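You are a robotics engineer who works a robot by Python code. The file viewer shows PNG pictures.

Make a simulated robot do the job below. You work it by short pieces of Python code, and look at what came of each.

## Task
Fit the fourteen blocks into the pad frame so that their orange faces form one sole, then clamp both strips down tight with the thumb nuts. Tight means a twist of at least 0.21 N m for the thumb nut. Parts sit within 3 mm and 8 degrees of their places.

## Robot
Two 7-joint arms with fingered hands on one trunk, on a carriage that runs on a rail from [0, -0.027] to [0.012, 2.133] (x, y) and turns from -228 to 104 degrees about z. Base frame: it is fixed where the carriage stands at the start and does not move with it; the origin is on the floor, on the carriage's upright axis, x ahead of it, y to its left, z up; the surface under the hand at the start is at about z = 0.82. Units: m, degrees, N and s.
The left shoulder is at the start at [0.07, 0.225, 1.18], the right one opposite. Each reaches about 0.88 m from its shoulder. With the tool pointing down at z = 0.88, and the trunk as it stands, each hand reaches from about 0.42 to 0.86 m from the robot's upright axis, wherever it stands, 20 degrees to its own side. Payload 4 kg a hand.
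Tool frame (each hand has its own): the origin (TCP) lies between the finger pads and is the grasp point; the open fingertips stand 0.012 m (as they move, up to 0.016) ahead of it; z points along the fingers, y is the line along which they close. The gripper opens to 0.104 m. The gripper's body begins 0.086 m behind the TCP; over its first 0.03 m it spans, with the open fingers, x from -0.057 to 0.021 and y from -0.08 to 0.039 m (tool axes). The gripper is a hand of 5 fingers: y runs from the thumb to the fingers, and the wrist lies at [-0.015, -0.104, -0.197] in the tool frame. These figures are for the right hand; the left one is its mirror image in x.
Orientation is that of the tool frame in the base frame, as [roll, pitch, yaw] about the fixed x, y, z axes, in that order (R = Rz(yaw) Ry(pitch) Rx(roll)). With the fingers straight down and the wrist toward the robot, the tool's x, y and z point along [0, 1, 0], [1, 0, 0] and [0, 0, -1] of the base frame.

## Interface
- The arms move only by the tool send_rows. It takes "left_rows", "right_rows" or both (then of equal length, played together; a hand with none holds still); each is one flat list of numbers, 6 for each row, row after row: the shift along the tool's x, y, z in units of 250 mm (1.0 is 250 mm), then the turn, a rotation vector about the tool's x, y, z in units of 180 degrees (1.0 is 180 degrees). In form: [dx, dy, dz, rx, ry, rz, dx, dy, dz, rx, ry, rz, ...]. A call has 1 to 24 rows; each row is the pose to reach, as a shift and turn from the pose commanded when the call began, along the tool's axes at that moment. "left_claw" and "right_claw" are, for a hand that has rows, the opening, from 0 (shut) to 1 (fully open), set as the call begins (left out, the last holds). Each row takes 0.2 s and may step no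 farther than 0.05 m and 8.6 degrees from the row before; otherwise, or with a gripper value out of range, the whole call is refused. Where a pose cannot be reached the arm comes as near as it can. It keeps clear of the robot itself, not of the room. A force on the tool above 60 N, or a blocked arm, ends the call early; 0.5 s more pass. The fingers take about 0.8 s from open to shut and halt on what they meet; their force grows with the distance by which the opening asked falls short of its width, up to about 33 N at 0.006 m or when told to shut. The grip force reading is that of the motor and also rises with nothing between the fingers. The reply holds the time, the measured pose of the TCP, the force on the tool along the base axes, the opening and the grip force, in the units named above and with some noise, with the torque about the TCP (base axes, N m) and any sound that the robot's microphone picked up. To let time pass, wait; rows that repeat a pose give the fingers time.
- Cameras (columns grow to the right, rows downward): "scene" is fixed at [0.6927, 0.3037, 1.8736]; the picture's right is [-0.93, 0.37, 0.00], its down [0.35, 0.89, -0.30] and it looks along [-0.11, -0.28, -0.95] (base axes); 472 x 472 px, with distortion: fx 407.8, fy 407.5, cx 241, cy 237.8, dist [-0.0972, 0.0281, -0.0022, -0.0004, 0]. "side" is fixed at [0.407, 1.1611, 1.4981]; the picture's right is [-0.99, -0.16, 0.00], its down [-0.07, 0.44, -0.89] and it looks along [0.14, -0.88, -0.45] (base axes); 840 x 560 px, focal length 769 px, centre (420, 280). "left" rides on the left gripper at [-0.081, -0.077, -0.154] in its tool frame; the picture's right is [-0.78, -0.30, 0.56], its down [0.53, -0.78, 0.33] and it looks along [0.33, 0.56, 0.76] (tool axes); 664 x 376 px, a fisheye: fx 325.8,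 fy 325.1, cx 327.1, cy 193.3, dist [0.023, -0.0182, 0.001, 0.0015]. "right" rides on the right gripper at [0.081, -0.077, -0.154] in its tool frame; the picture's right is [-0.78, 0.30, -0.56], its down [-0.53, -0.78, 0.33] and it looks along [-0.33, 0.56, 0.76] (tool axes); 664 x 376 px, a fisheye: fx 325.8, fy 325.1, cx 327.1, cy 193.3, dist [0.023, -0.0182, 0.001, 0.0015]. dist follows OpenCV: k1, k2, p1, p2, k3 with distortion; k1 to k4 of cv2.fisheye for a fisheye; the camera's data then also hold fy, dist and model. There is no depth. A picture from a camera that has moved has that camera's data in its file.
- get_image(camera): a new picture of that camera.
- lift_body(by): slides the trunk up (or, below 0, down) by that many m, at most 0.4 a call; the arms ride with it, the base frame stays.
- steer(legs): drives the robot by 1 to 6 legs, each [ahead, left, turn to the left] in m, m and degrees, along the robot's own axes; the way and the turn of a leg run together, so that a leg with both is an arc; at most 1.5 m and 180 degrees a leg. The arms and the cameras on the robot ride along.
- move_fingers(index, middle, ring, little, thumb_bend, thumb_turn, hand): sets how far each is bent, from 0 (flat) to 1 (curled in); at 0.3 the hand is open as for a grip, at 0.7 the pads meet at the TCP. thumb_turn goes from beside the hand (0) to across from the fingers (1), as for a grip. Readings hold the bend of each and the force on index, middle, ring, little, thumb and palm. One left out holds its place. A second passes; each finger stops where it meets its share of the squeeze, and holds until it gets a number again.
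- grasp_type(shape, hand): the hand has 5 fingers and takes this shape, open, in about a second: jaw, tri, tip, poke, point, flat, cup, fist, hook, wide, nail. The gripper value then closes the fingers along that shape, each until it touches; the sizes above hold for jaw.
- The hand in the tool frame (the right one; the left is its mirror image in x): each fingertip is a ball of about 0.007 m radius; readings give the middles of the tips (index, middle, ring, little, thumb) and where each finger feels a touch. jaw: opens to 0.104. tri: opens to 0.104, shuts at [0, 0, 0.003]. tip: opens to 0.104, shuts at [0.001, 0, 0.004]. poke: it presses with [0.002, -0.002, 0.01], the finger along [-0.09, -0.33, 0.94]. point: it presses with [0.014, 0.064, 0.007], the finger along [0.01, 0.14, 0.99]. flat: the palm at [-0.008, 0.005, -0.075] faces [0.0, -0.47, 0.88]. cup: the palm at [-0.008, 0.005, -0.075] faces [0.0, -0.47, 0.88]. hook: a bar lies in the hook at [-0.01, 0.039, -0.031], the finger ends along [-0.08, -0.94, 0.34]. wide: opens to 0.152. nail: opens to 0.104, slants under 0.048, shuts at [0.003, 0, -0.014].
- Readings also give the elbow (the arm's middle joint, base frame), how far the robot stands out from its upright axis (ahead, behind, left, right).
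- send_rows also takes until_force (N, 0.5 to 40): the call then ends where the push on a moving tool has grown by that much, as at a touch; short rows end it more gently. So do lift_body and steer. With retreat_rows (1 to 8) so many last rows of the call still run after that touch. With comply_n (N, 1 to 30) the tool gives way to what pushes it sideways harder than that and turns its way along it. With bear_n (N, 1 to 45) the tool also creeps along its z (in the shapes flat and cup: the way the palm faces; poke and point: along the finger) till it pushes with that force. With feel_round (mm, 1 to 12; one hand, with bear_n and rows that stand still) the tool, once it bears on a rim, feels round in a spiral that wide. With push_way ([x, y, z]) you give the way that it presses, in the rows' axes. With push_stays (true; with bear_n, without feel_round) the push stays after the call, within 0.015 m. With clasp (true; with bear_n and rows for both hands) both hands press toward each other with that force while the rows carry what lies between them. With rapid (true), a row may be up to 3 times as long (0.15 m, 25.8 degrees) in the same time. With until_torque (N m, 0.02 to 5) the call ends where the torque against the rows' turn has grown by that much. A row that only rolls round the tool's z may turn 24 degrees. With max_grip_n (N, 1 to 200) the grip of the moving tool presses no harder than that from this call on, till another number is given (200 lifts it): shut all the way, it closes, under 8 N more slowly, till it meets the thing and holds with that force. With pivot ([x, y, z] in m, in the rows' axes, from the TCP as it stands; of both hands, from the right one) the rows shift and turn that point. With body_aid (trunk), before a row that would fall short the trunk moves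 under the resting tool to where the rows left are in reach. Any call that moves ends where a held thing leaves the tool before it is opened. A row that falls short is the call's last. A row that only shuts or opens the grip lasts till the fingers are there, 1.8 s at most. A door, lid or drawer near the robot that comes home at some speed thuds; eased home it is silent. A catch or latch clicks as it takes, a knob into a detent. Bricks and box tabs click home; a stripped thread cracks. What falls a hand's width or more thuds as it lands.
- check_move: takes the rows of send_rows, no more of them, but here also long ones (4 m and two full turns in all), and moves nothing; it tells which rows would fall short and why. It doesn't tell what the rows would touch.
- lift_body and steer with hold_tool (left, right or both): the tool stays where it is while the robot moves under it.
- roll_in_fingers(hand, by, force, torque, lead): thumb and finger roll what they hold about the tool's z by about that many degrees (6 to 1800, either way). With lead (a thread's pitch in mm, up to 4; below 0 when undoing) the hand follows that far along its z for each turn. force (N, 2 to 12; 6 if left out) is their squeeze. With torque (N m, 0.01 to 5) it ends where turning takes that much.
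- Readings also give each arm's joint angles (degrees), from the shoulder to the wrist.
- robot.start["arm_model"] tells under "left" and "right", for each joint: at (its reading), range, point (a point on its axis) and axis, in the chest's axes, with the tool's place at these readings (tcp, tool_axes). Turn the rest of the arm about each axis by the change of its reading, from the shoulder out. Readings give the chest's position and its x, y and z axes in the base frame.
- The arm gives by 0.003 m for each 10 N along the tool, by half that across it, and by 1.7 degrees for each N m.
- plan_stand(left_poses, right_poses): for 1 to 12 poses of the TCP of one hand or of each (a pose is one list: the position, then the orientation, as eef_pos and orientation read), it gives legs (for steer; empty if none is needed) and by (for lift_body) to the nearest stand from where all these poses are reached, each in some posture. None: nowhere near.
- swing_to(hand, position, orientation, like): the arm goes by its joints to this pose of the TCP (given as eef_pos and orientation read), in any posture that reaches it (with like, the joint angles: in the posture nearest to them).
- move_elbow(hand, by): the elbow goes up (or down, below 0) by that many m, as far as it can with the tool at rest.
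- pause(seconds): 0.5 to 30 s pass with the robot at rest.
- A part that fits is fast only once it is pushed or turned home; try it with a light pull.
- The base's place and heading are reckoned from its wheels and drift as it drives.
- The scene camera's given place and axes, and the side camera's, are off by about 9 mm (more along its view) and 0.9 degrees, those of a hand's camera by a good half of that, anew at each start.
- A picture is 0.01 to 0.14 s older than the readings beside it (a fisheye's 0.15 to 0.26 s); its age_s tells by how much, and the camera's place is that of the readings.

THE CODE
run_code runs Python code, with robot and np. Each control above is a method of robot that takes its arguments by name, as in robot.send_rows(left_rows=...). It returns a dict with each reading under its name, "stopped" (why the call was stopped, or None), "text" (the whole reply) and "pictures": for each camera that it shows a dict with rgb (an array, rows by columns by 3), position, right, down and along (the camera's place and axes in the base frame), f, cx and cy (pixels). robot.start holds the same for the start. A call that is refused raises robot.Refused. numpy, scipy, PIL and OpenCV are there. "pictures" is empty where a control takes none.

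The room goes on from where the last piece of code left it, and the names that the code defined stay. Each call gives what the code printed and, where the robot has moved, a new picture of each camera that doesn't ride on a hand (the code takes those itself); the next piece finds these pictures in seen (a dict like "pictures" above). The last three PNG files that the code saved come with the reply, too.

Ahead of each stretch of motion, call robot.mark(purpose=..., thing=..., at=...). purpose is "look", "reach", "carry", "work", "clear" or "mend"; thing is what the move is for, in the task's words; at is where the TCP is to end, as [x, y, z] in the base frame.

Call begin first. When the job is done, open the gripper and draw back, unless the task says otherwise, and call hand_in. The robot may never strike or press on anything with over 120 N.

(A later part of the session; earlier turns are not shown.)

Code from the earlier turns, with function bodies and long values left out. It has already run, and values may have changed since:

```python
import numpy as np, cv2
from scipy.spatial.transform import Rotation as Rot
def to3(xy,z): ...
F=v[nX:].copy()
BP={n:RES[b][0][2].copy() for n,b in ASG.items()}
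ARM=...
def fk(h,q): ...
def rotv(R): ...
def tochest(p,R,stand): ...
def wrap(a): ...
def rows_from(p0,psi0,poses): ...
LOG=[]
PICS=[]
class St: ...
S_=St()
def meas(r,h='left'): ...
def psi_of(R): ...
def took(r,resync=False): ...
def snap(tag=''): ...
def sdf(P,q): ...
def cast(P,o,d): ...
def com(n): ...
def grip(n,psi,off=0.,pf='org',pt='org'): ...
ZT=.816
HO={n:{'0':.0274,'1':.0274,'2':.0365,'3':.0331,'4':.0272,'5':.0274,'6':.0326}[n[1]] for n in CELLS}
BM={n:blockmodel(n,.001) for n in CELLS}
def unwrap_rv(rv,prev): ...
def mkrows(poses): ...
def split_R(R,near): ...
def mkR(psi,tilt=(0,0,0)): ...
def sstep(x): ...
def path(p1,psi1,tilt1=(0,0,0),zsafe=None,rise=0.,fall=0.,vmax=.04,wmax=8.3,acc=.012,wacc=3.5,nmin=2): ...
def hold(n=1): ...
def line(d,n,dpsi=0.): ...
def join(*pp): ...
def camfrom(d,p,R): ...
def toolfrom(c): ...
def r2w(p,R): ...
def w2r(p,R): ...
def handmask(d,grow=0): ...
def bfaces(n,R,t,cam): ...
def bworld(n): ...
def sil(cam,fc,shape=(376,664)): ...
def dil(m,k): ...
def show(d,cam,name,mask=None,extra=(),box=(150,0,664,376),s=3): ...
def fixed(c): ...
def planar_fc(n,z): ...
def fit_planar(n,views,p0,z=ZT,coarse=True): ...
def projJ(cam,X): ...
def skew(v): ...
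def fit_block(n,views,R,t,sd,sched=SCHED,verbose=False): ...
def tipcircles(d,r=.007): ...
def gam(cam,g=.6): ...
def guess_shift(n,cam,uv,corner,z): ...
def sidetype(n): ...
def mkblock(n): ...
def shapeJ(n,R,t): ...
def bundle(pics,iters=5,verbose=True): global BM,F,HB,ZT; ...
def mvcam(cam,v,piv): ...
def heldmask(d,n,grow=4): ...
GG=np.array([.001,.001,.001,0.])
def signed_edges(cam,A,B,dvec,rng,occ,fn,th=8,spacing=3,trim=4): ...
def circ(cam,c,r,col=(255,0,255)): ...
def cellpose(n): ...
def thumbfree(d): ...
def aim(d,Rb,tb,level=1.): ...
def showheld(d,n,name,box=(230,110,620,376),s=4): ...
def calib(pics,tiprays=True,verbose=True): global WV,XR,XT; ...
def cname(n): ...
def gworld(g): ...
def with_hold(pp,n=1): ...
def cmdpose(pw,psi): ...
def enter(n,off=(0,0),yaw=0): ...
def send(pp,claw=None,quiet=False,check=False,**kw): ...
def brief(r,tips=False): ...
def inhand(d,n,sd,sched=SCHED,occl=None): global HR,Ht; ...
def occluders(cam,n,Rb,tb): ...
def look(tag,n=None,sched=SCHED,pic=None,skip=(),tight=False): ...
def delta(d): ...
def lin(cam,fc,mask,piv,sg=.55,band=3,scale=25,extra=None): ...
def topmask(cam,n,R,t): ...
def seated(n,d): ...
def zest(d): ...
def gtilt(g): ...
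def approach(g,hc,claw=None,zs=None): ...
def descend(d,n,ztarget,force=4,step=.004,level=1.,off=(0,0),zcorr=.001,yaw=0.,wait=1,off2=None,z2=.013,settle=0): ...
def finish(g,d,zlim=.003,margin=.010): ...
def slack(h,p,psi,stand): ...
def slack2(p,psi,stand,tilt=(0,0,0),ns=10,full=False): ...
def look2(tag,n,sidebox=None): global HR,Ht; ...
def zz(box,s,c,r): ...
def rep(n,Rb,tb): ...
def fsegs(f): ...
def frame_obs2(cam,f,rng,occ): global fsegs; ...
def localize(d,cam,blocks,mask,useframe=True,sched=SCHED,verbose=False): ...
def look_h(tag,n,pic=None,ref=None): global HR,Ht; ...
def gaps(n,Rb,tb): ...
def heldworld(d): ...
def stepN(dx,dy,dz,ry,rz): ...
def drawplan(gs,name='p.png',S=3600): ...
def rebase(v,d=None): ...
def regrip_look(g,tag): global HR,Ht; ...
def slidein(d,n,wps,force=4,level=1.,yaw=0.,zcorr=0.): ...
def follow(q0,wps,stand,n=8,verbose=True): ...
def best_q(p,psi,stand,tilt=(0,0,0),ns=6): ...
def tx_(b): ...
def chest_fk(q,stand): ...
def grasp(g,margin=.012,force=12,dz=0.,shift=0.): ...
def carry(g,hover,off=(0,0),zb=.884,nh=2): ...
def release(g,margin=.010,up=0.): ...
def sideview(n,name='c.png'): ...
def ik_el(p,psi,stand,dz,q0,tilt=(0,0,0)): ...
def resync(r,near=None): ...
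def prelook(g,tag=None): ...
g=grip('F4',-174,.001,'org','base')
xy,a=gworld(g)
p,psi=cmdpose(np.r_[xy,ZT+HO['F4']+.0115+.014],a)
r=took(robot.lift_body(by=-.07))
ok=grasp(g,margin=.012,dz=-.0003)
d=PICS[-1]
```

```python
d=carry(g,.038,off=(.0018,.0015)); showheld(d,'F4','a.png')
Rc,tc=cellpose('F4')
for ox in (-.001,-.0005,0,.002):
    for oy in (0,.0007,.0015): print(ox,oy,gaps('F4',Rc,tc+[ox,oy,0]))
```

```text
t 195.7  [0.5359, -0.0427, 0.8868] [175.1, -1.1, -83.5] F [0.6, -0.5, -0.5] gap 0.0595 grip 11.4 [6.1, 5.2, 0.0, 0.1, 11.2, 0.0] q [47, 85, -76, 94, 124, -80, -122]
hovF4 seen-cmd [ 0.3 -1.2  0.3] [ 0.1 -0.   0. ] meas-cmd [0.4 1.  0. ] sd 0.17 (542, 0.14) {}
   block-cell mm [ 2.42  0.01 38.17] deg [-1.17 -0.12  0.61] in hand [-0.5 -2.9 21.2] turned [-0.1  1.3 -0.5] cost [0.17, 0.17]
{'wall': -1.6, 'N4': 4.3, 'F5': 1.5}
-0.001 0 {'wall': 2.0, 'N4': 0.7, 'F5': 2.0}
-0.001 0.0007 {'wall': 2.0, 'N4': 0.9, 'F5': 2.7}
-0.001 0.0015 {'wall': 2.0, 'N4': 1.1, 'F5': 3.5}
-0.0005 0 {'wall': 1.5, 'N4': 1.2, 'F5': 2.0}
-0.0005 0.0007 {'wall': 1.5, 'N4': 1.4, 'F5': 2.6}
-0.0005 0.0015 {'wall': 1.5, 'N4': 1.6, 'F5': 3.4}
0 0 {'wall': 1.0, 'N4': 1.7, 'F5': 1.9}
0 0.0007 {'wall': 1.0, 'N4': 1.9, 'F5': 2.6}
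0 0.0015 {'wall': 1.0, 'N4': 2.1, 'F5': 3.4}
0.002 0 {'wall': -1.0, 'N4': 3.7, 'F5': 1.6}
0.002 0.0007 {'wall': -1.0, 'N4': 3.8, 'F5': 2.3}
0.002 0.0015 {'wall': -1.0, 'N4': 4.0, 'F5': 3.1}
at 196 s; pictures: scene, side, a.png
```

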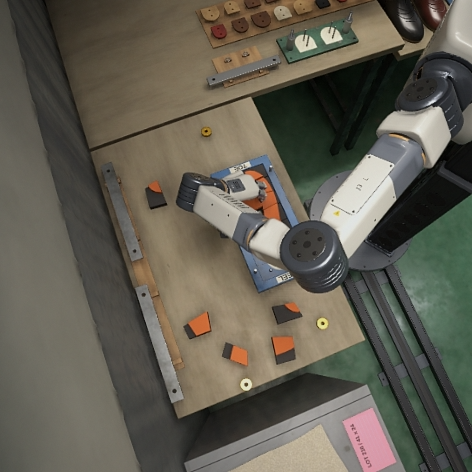

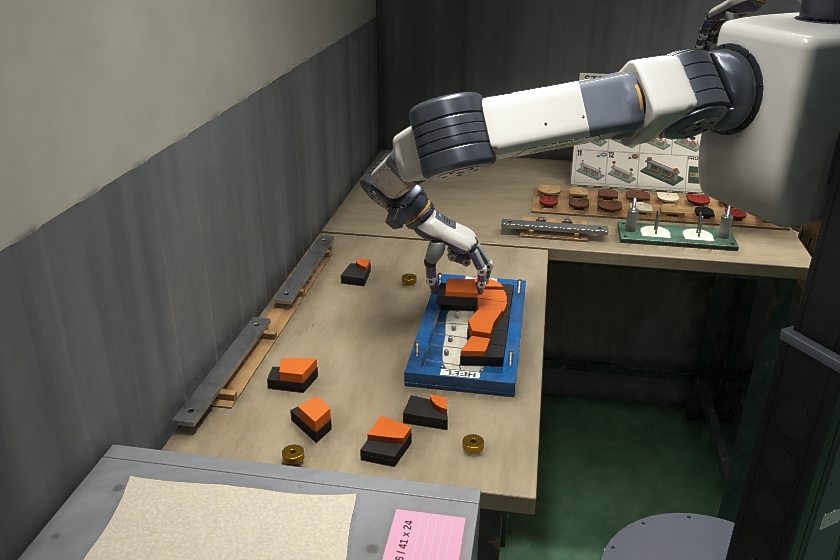

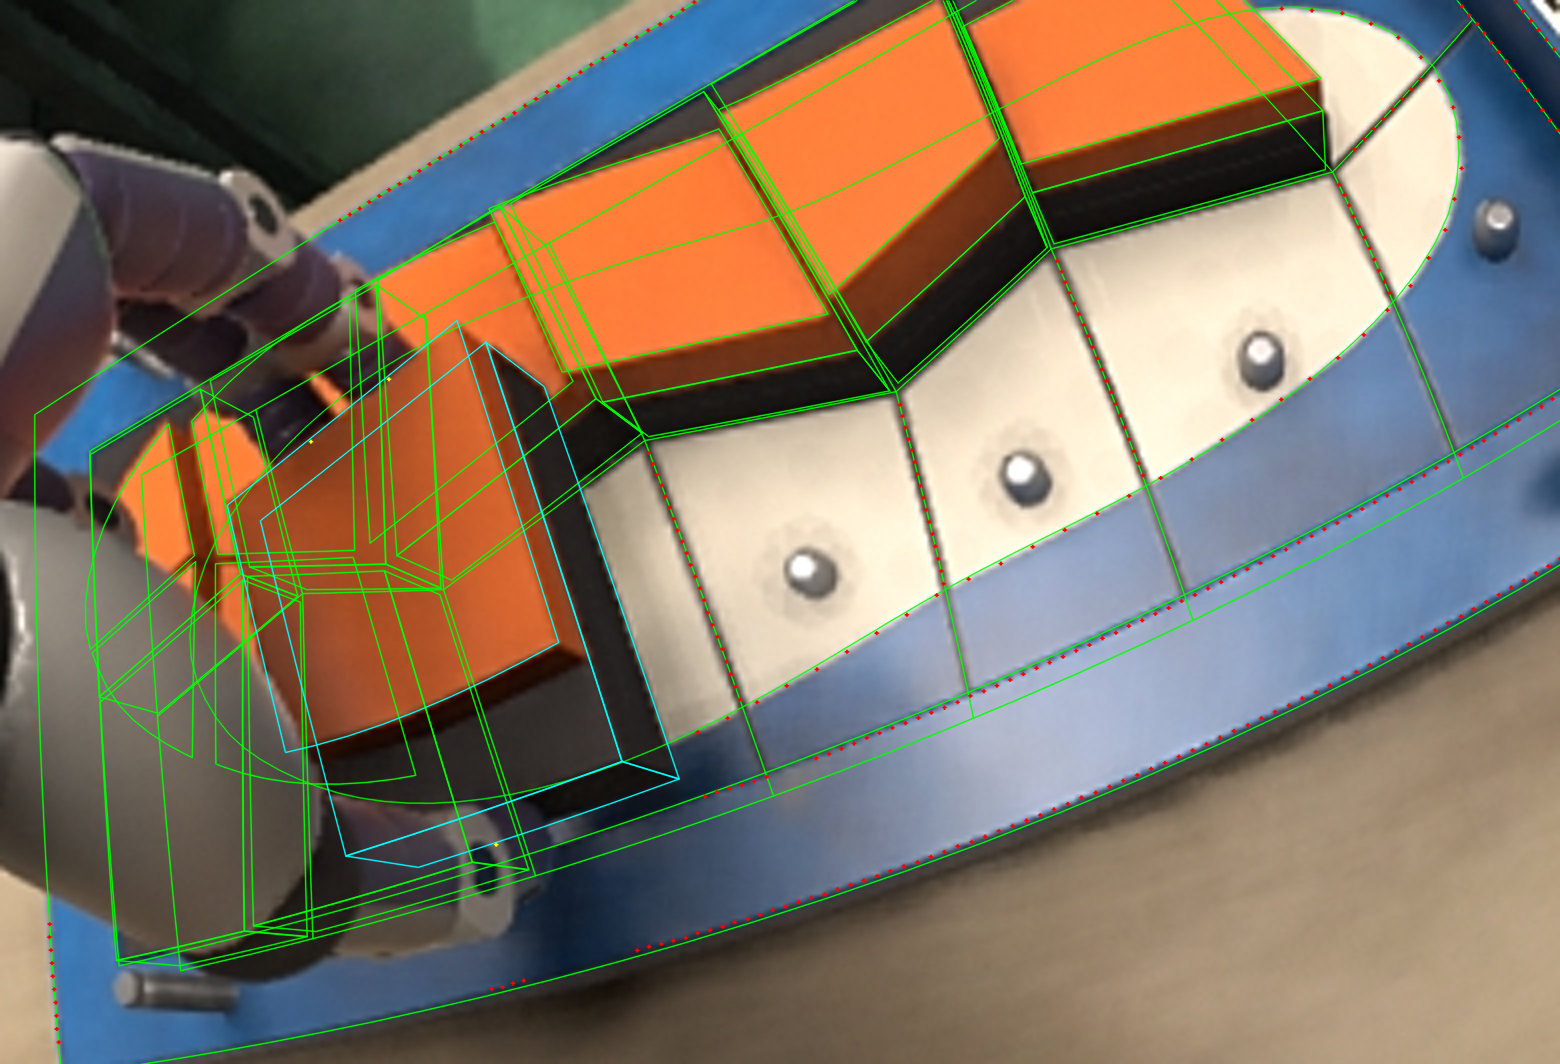

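```python
r=slidein(d,'F4',[(1.6,.8,34),(1.4,.8,29.5),(.9,.8,26),(-.1,.6,23.5),(-.8,.4,21.5),(-.8,.3,18.5),(-.7,.2,16),(-.5,.1,14.3),(-.5,.1,14.3)],level=.7)
d=look_h('lowF4','F4'); print(gaps('F4',*heldworld(d))); showheld(d,'F4','a.png')
```

```text
t 198.0 STOP stopped in row 9 (left hand): the force on the tool changed by as much [0.5335, -0.0419, 0.8659] [175.0, -0.3, -84.0] F [-0.1, 1.1, 0.7] gap 0.0595 grip 11.8 [5.8, 5.8, 0.1, 0.1, 11.8, 0.0] q [45, 83, -76, 92, 123, -78, -124]
lowF4 seen-cmd [ 1.1 -0.2 -0.6] [-0.2  0.2  0.3] meas-cmd [1.1 1.8 0.3] sd 0.12 (519, 0.19) {}
   block-cell mm [ 0.47 -0.27 16.21] deg [-5.07 -0.9   0.55] in hand [ 0.9 -3.3 21.1] turned [0.6 4.6 0.1] cost [0.16, 0.15]
{'wall': 0.4, 'N4': 2.3, 'F5': 1.6}
at 198 s; pictures: scene, side, a.png
```

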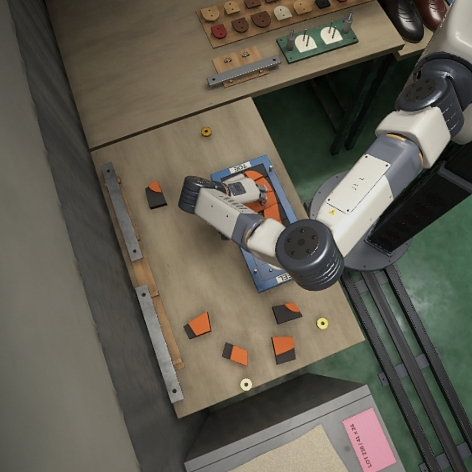

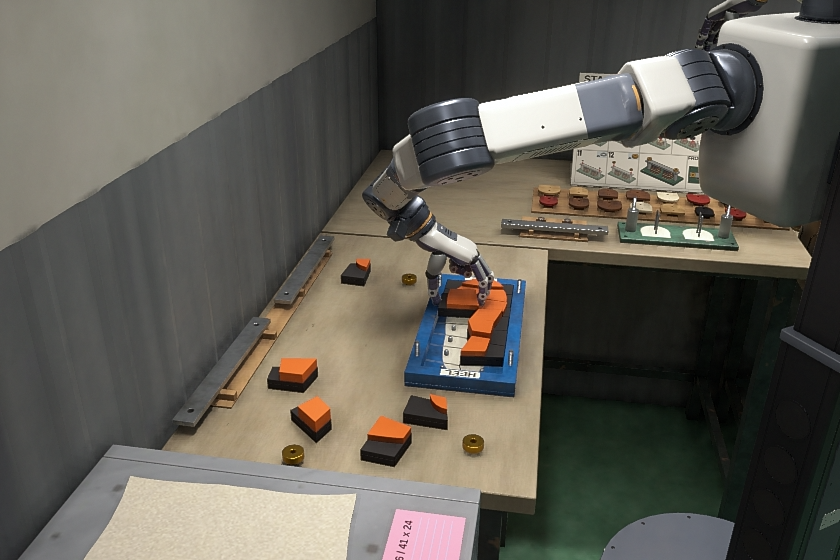

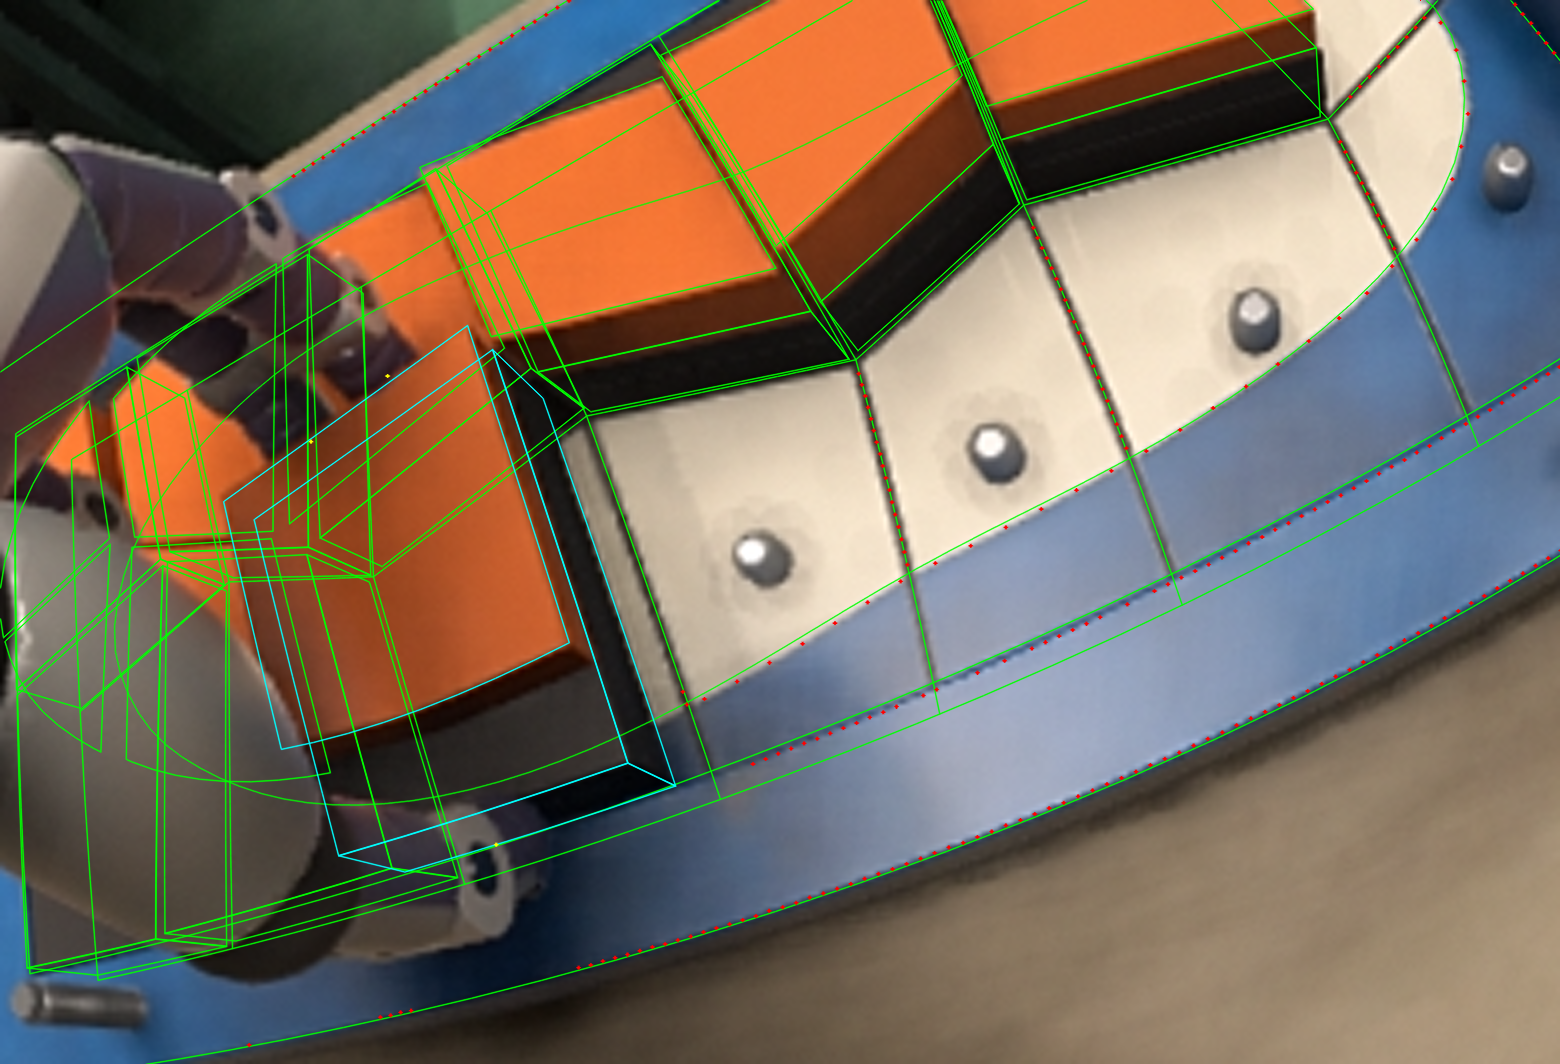

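```python
rep('F4',*heldworld(d))
Rb,tb=heldworld(d); pw,Rw=toolfrom(d['loc']); arm=pw-tb
def stepR(dx,dy,dz,rx,ry,rz):
    Q=Rot.from_rotvec(np.radians([rx,ry,rz])).as_matrix()
    return S_.p+(Q@arm-arm)+np.array([dx,dy,dz])/1000, Q@S_.R
ps=[stepR(-.7,.3,1.0,0,0,-.3),stepR(-1.7,.6,1.0,0,0,-.7),stepR(-1.7,.6,.4,.5,.2,-.7),stepR(-1.6,.6,-1.,1.2,.4,-.7),stepR(-1.5,.5,-1.8,1.5,.5,-.7),stepR(-1.5,.5,-1.8,1.5,.5,-.7)]
robot.mark(purpose='mend',thing=cname('F4'),at=[float(x) for x in ps[-1][0]])
r=send((ps,[S_.psi]*len(ps)),until_force=4)
d=look_h('low2F4','F4'); print(gaps('F4',*heldworld(d))); rep('F4',*heldworld(d)); showheld(d,'F4','a.png'); sideview('F5')
```

```text
[ 0.5 -0.3 16.2] [-5.1 -0.9  0.5] foot [[-7.9, -22.8, 13.8], [3.2, -70.9, 18.2], [63.4, -62.7, 18.5], [63.0, -17.2, 14.4]] top [[-8.2, -21.1, 32.4], [2.9, -69.3, 36.8], [63.0, -61.1, 37.1], [62.7, -15.5, 33.0]]
t 199.5  [0.5326, -0.0423, 0.8665] [174.6, 1.1, -84.6] F [1.1, -0.2, 3.7] gap 0.059 grip 12.3 [5.7, 5.9, 0.1, 0.0, 12.1, 0.0] q [46, 82, -76, 92, 122, -80, -122]
low2F4 seen-cmd [1.8 0.1 0.5] [-0.2  0.1  0.5] meas-cmd [1.5 1.5 2.6] sd 0.13 (497, 0.16) {}
   block-cell mm [ 0.32 -0.12 15.59] deg [-6.37 -0.93  0.31] in hand [ 1.6 -3.8 21. ] turned [0.1 2.8 0. ] cost [0.13, 0.14]
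{'wall': 0.6, 'N4': 2.1, 'F5': 1.9}
[ 0.3 -0.1 15.6] [-6.4 -0.9  0.3] foot [[-8.0, -22.5, 12.6], [2.9, -70.6, 18.2], [63.1, -62.7, 18.3], [62.9, -17.2, 13.2]] top [[-8.3, -20.5, 31.2], [2.6, -68.5, 36.8], [62.8, -60.6, 36.9], [62.6, -15.2, 31.8]]
at 200 s; pictures: scene, side, a.png, c.png
```

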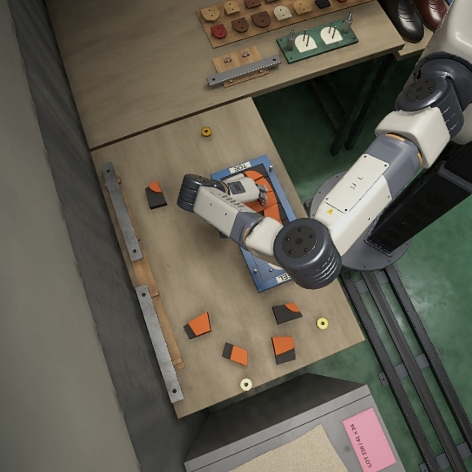

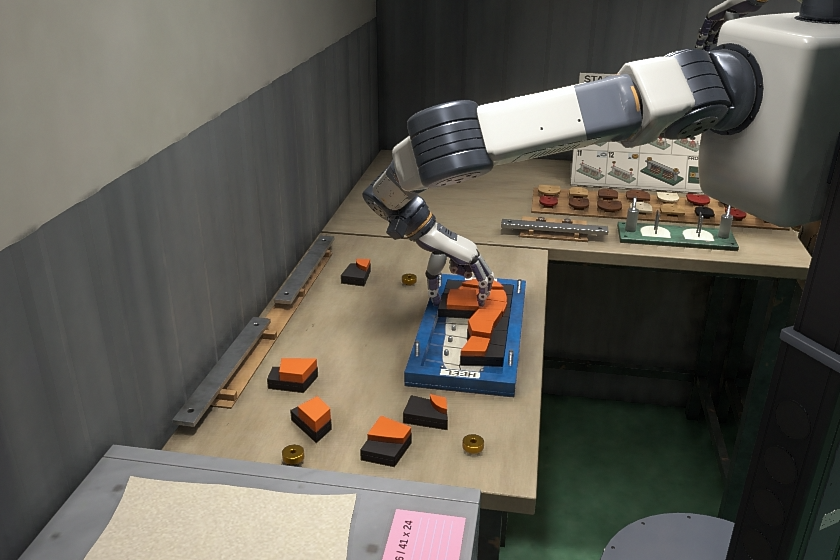

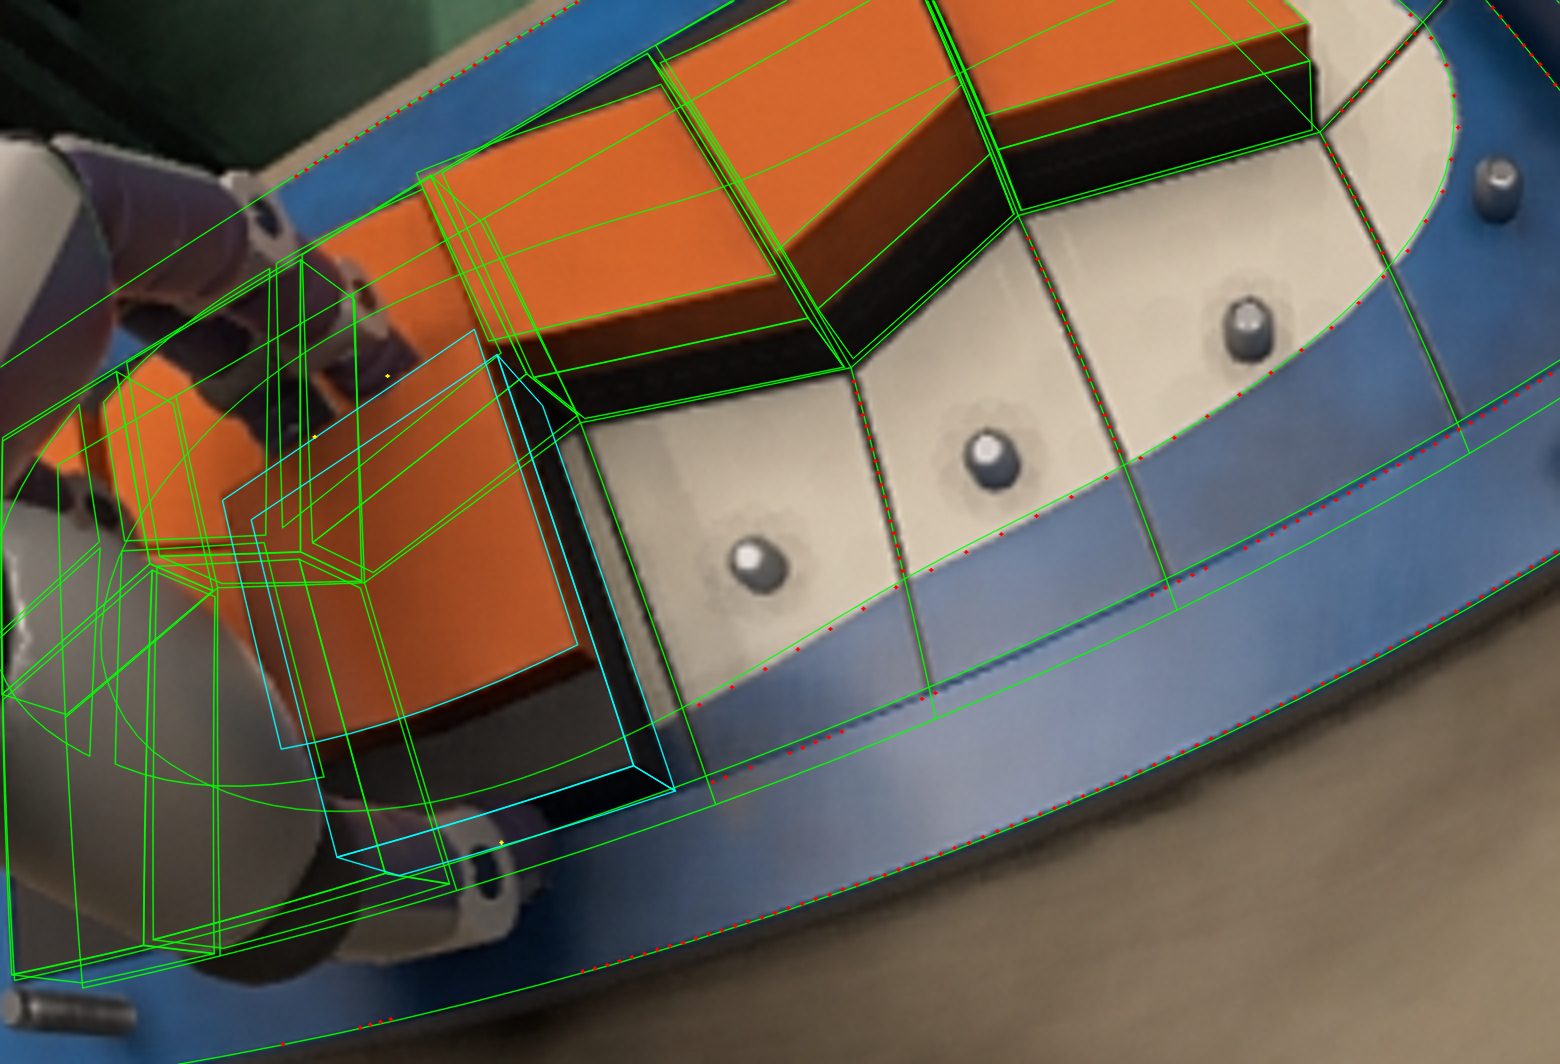

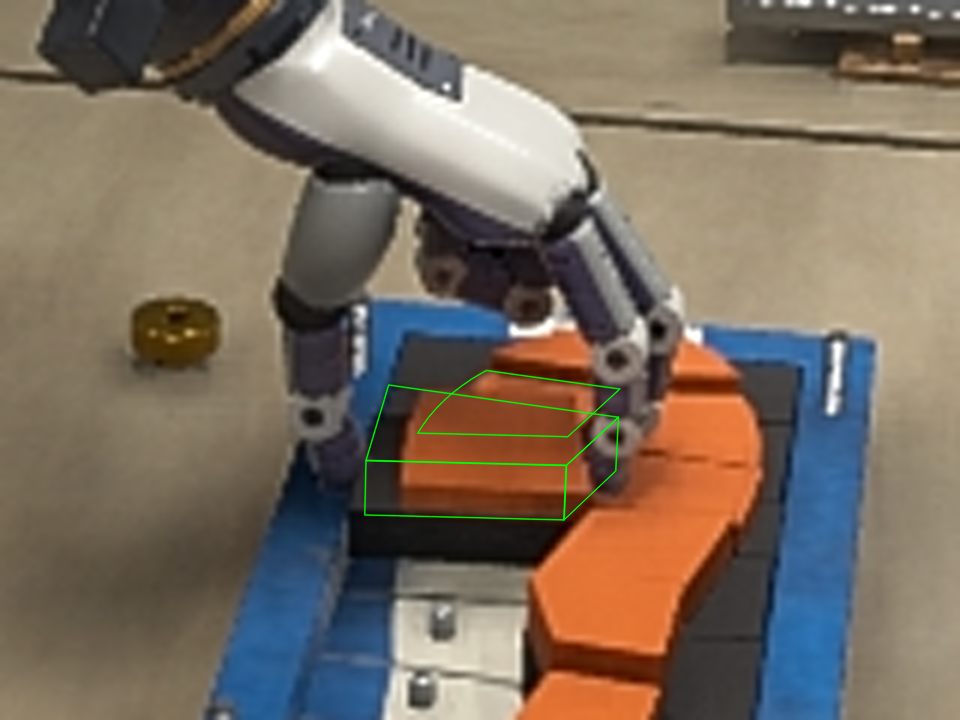

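```python
def contact_at(r,pw,z):
    Fv=np.array(r['left_contact_force']); M=np.array(r['left_moment']); dz=z-pw[2]
    x=(dz*Fv[0]-M[1])/Fv[2]; y=(M[0]+dz*Fv[1])/Fv[2]
    return (np.r_[pw[0]+x,pw[1]+y]-F[:2])*1000
pw,Rw=toolfrom(d['loc']); print(S_.r['left_contact_force'],S_.r['left_moment'],contact_at(S_.r,pw,F[4]), S_.r['left_touch'])
print([ (np.round(r_['left_contact_force'],1).tolist(),r_['left_moment']) for r_ in LOG[-6:]])
print([(k,v) for k,v in S_.r.items() if 'mean' in k])
for k in ('F5','N5','N4','N3'):
    R,t=bworld(k); print(k,((to3(BM[k]['base'],0)@R.T+t)[:,:2]-F[:2]).round(4).tolist())
print(GG,F[3:8])
```

```text
[1.1, -0.2, 3.7] [-0.05, -0.03, -0.01] [ 31.0476 -54.7286] [[-0.0095, 0.0328, 0.0043], [0.0084, 0.0317, 0.0045], None, None, [-0.0008, -0.034, 0.0042]]
[([0.7, 0.3, -0.2], [0.0, 0.02, 0.04]), ([-0.5, -0.3, -0.2], [0.01, 0.02, -0.02]), ([-0.1, 0.4, -0.7], [0.0, -0.01, 0.01]), ([0.6, -0.5, -0.5], [0.01, 0.01, 0.01]), ([-0.1, 1.1, 0.7], [-0.03, -0.01, -0.03]), ([1.1, -0.2, 3.7], [-0.05, -0.03, -0.01])]
[]
F5 [[0.0024, -0.0727], [-0.0102, -0.1069], [0.0623, -0.1157], [0.0622, -0.0649]]
N5 [[-0.0622, -0.0628], [-0.063, -0.1121], [-0.012, -0.106], [0.0011, -0.0721]]
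N4 [[-0.0639, -0.0301], [-0.0632, -0.0622], [0.0004, -0.0693], [-0.0112, -0.0214]]
N3 [[-0.0625, 0.0186], [-0.0628, -0.0276], [-0.0098, -0.0203], [0.004, 0.0258]]
[0.0009 0.0009 0.0008 0.0002] [0.8238 0.8418 0.0638 0.1547 0.0217]
at 200 s; pictures: none, as the robot has not moved
```

```python
Rb,tb=heldworld(d); pw,Rw=toolfrom(d['loc']); arm=pw-tb
ps=[stepR(0,0,3.5,.5,0,0),stepR(-.5,.2,5.0,1.8,.2,-.2),stepR(-.8,.3,5.0,3.2,.4,-.4),stepR(-.8,.3,3.5,3.8,.4,-.4),stepR(-.8,.3,1.8,3.8,.4,-.4),stepR(-.7,.3,.4,3.8,.4,-.4),stepR(-.7,.3,.4,3.8,.4,-.4)]
robot.mark(purpose='mend',thing=cname('F4'),at=[float(x) for x in ps[-1][0]])
r=send((ps,[S_.psi]*len(ps)),until_force=7)
d=look_h('low3F4','F4'); print(gaps('F4',*heldworld(d))); rep('F4',*heldworld(d)); showheld(d,'F4','a.png'); sideview('F5'); print(r['left_moment'])
```

```text
t 201.1  [0.5316, -0.044, 0.8639] [174.2, 4.8, -84.9] F [2.0, 0.0, 1.2] gap 0.059 grip 11.6 [5.3, 5.0, 0.0, 0.1, 12.1, 0.0] q [46, 80, -76, 90, 121, -83, -119]
low3F4 seen-cmd [ 2.3 -0.1  0.5] [-0.3  0.4  0.5] meas-cmd [ 1.   0.9 -0.4] sd 0.15 (498, 0.17) {}
   block-cell mm [-0.32  1.3  16.04] deg [0.8  0.79 0.05] in hand [ 0.2 -3.7 21.1] turned [-0.6 -3.5 -0.4] cost [0.18, 0.19]
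{'wall': 1.3, 'N4': 1.7, 'F5': 3.3}
[-0.3  1.3 16. ] [0.8 0.8 0.1] foot [[-8.5, -20.8, 16.9], [2.2, -69.2, 16.0], [62.4, -61.5, 15.3], [62.4, -15.8, 16.0]] top [[-8.3, -21.0, 35.5], [2.5, -69.5, 34.7], [62.7, -61.8, 34.0], [62.7, -16.1, 34.6]]
[-0.04, -0.01, 0.02]
at 201 s; pictures: scene, side, a.png, c.png
```

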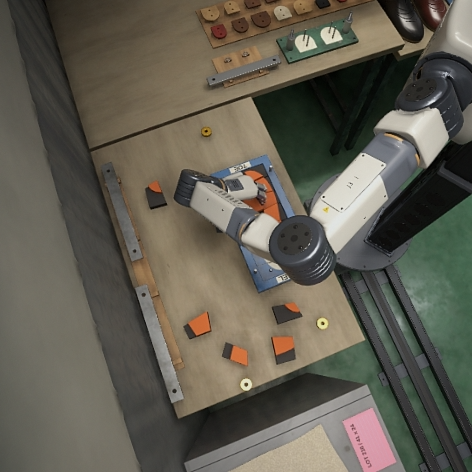

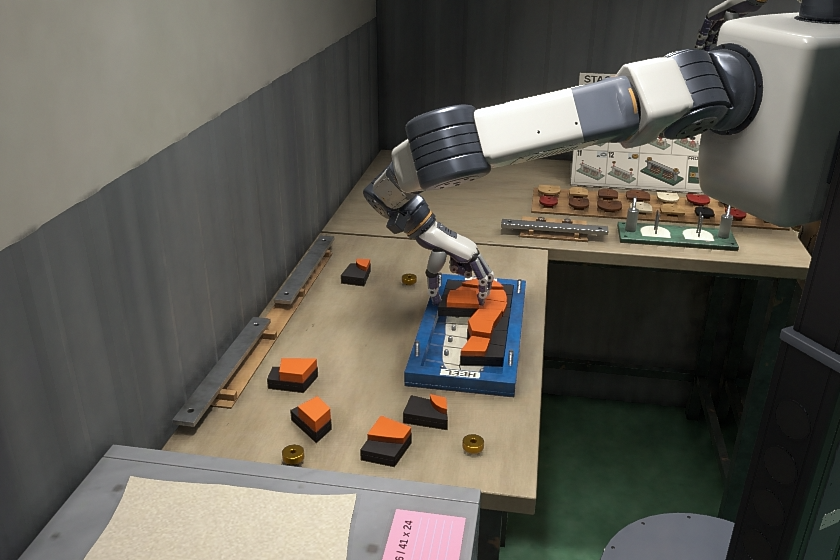

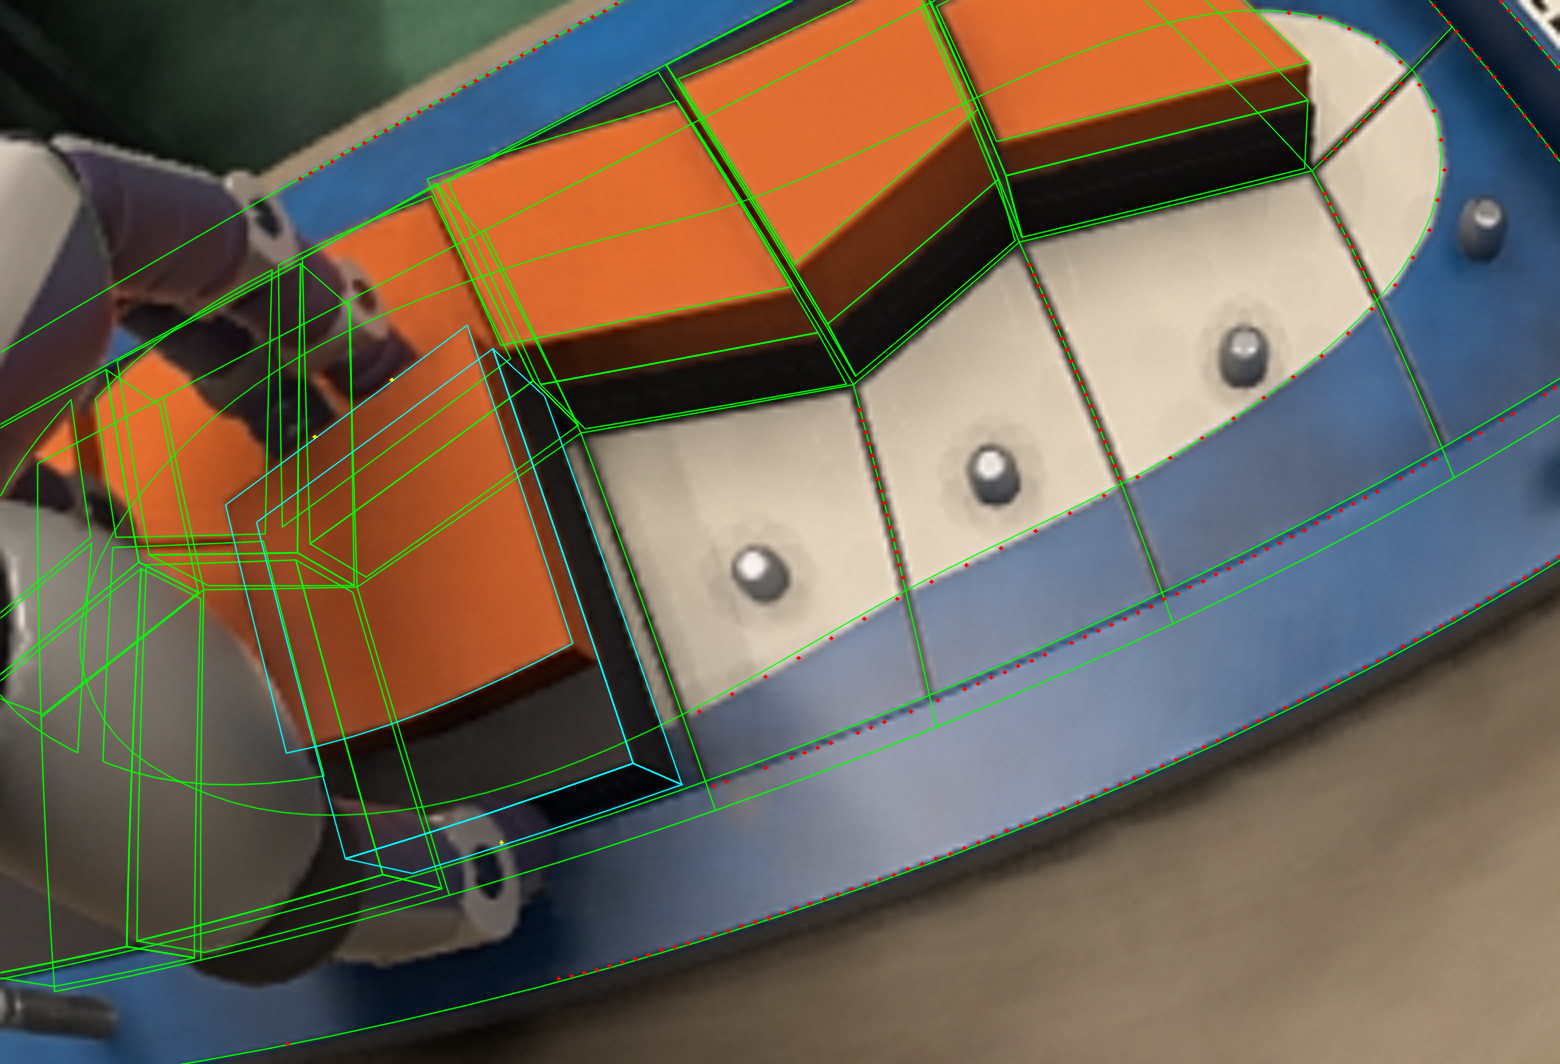

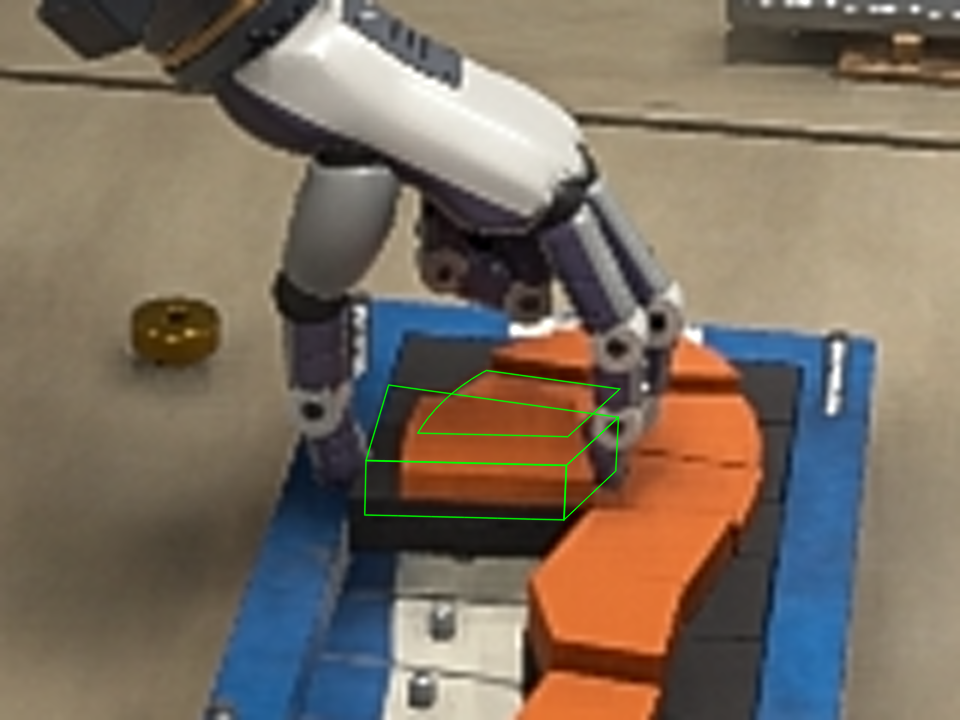

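```python
robot.mark(purpose='carry',thing=cname('F4'),at=[float(x) for x in S_.p+[.0008,-.001,-.0012]])
r=send(with_hold(line([.0008,-.001,-.0012],1)),until_force=4)
d=look_h('low4F4','F4'); rep('F4',*heldworld(d))
if np.abs(d['err'][:2]).max()<.0014 and d['err'][2]<.0168 and abs(d['rerr'][0])<3:
    d2,e=release(g,.006,.001); show(d2,d2['loc'],'a.png',box=(230,110,620,376),s=4); sideview('F4')
```

```text
t 202.1 STOP stopped in row 2 (left hand): the force on the tool changed by as much [0.5318, -0.0443, 0.8637] [174.0, 4.7, -85.0] F [1.9, 0.3, -0.7] gap 0.0589 grip 12.1 [5.7, 5.5, 0.0, 0.0, 11.5, 0.0] q [46, 79, -76, 90, 121, -84, -119]
low4F4 seen-cmd [ 2.2 -0.1  0.7] [-0.4  0.7  0.5] meas-cmd [ 0.9  1.  -0. ] sd 0.16 (496, 0.17) {}
   block-cell mm [-0.04  1.17 15.78] deg [ 0.92  0.8  -0.11] in hand [-0.1 -3.7 21. ] turned [ 0.2 -0.2  0.1] cost [0.18, 0.19]
[-0.   1.2 15.8] [ 0.9  0.8 -0.1] foot [[-8.2, -20.8, 16.7], [2.4, -69.3, 15.7], [62.6, -61.8, 15.0], [62.8, -16.1, 15.7]] top [[-7.9, -21.1, 35.3], [2.7, -69.6, 34.4], [62.9, -62.1, 33.7], [63.0, -16.4, 34.4]]
t 202.8  [0.5333, -0.0444, 0.8666] [174.2, 4.8, -85.0] F [-0.3, -0.4, 0.2] gap 0.0699 grip 0.0 [0.0, 0.0, 0.0, 0.1, 0.0, 0.0] q [47, 80, -76, 90, 121, -84, -119]
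relF4 seen-cmd [ 2.1 -0.1  0.6] [-0.3  0.5  0.5] meas-cmd [2.4 0.9 1.9] sd 0.15 (502, 0.16) {}
   seated? F4 flat: [ 0.1 -0.1  0. ] 0.1 0.22  on the pin: [0.3 0.6 9. ] 0.28
at 203 s; pictures: scene, side, a.png, c.png
```

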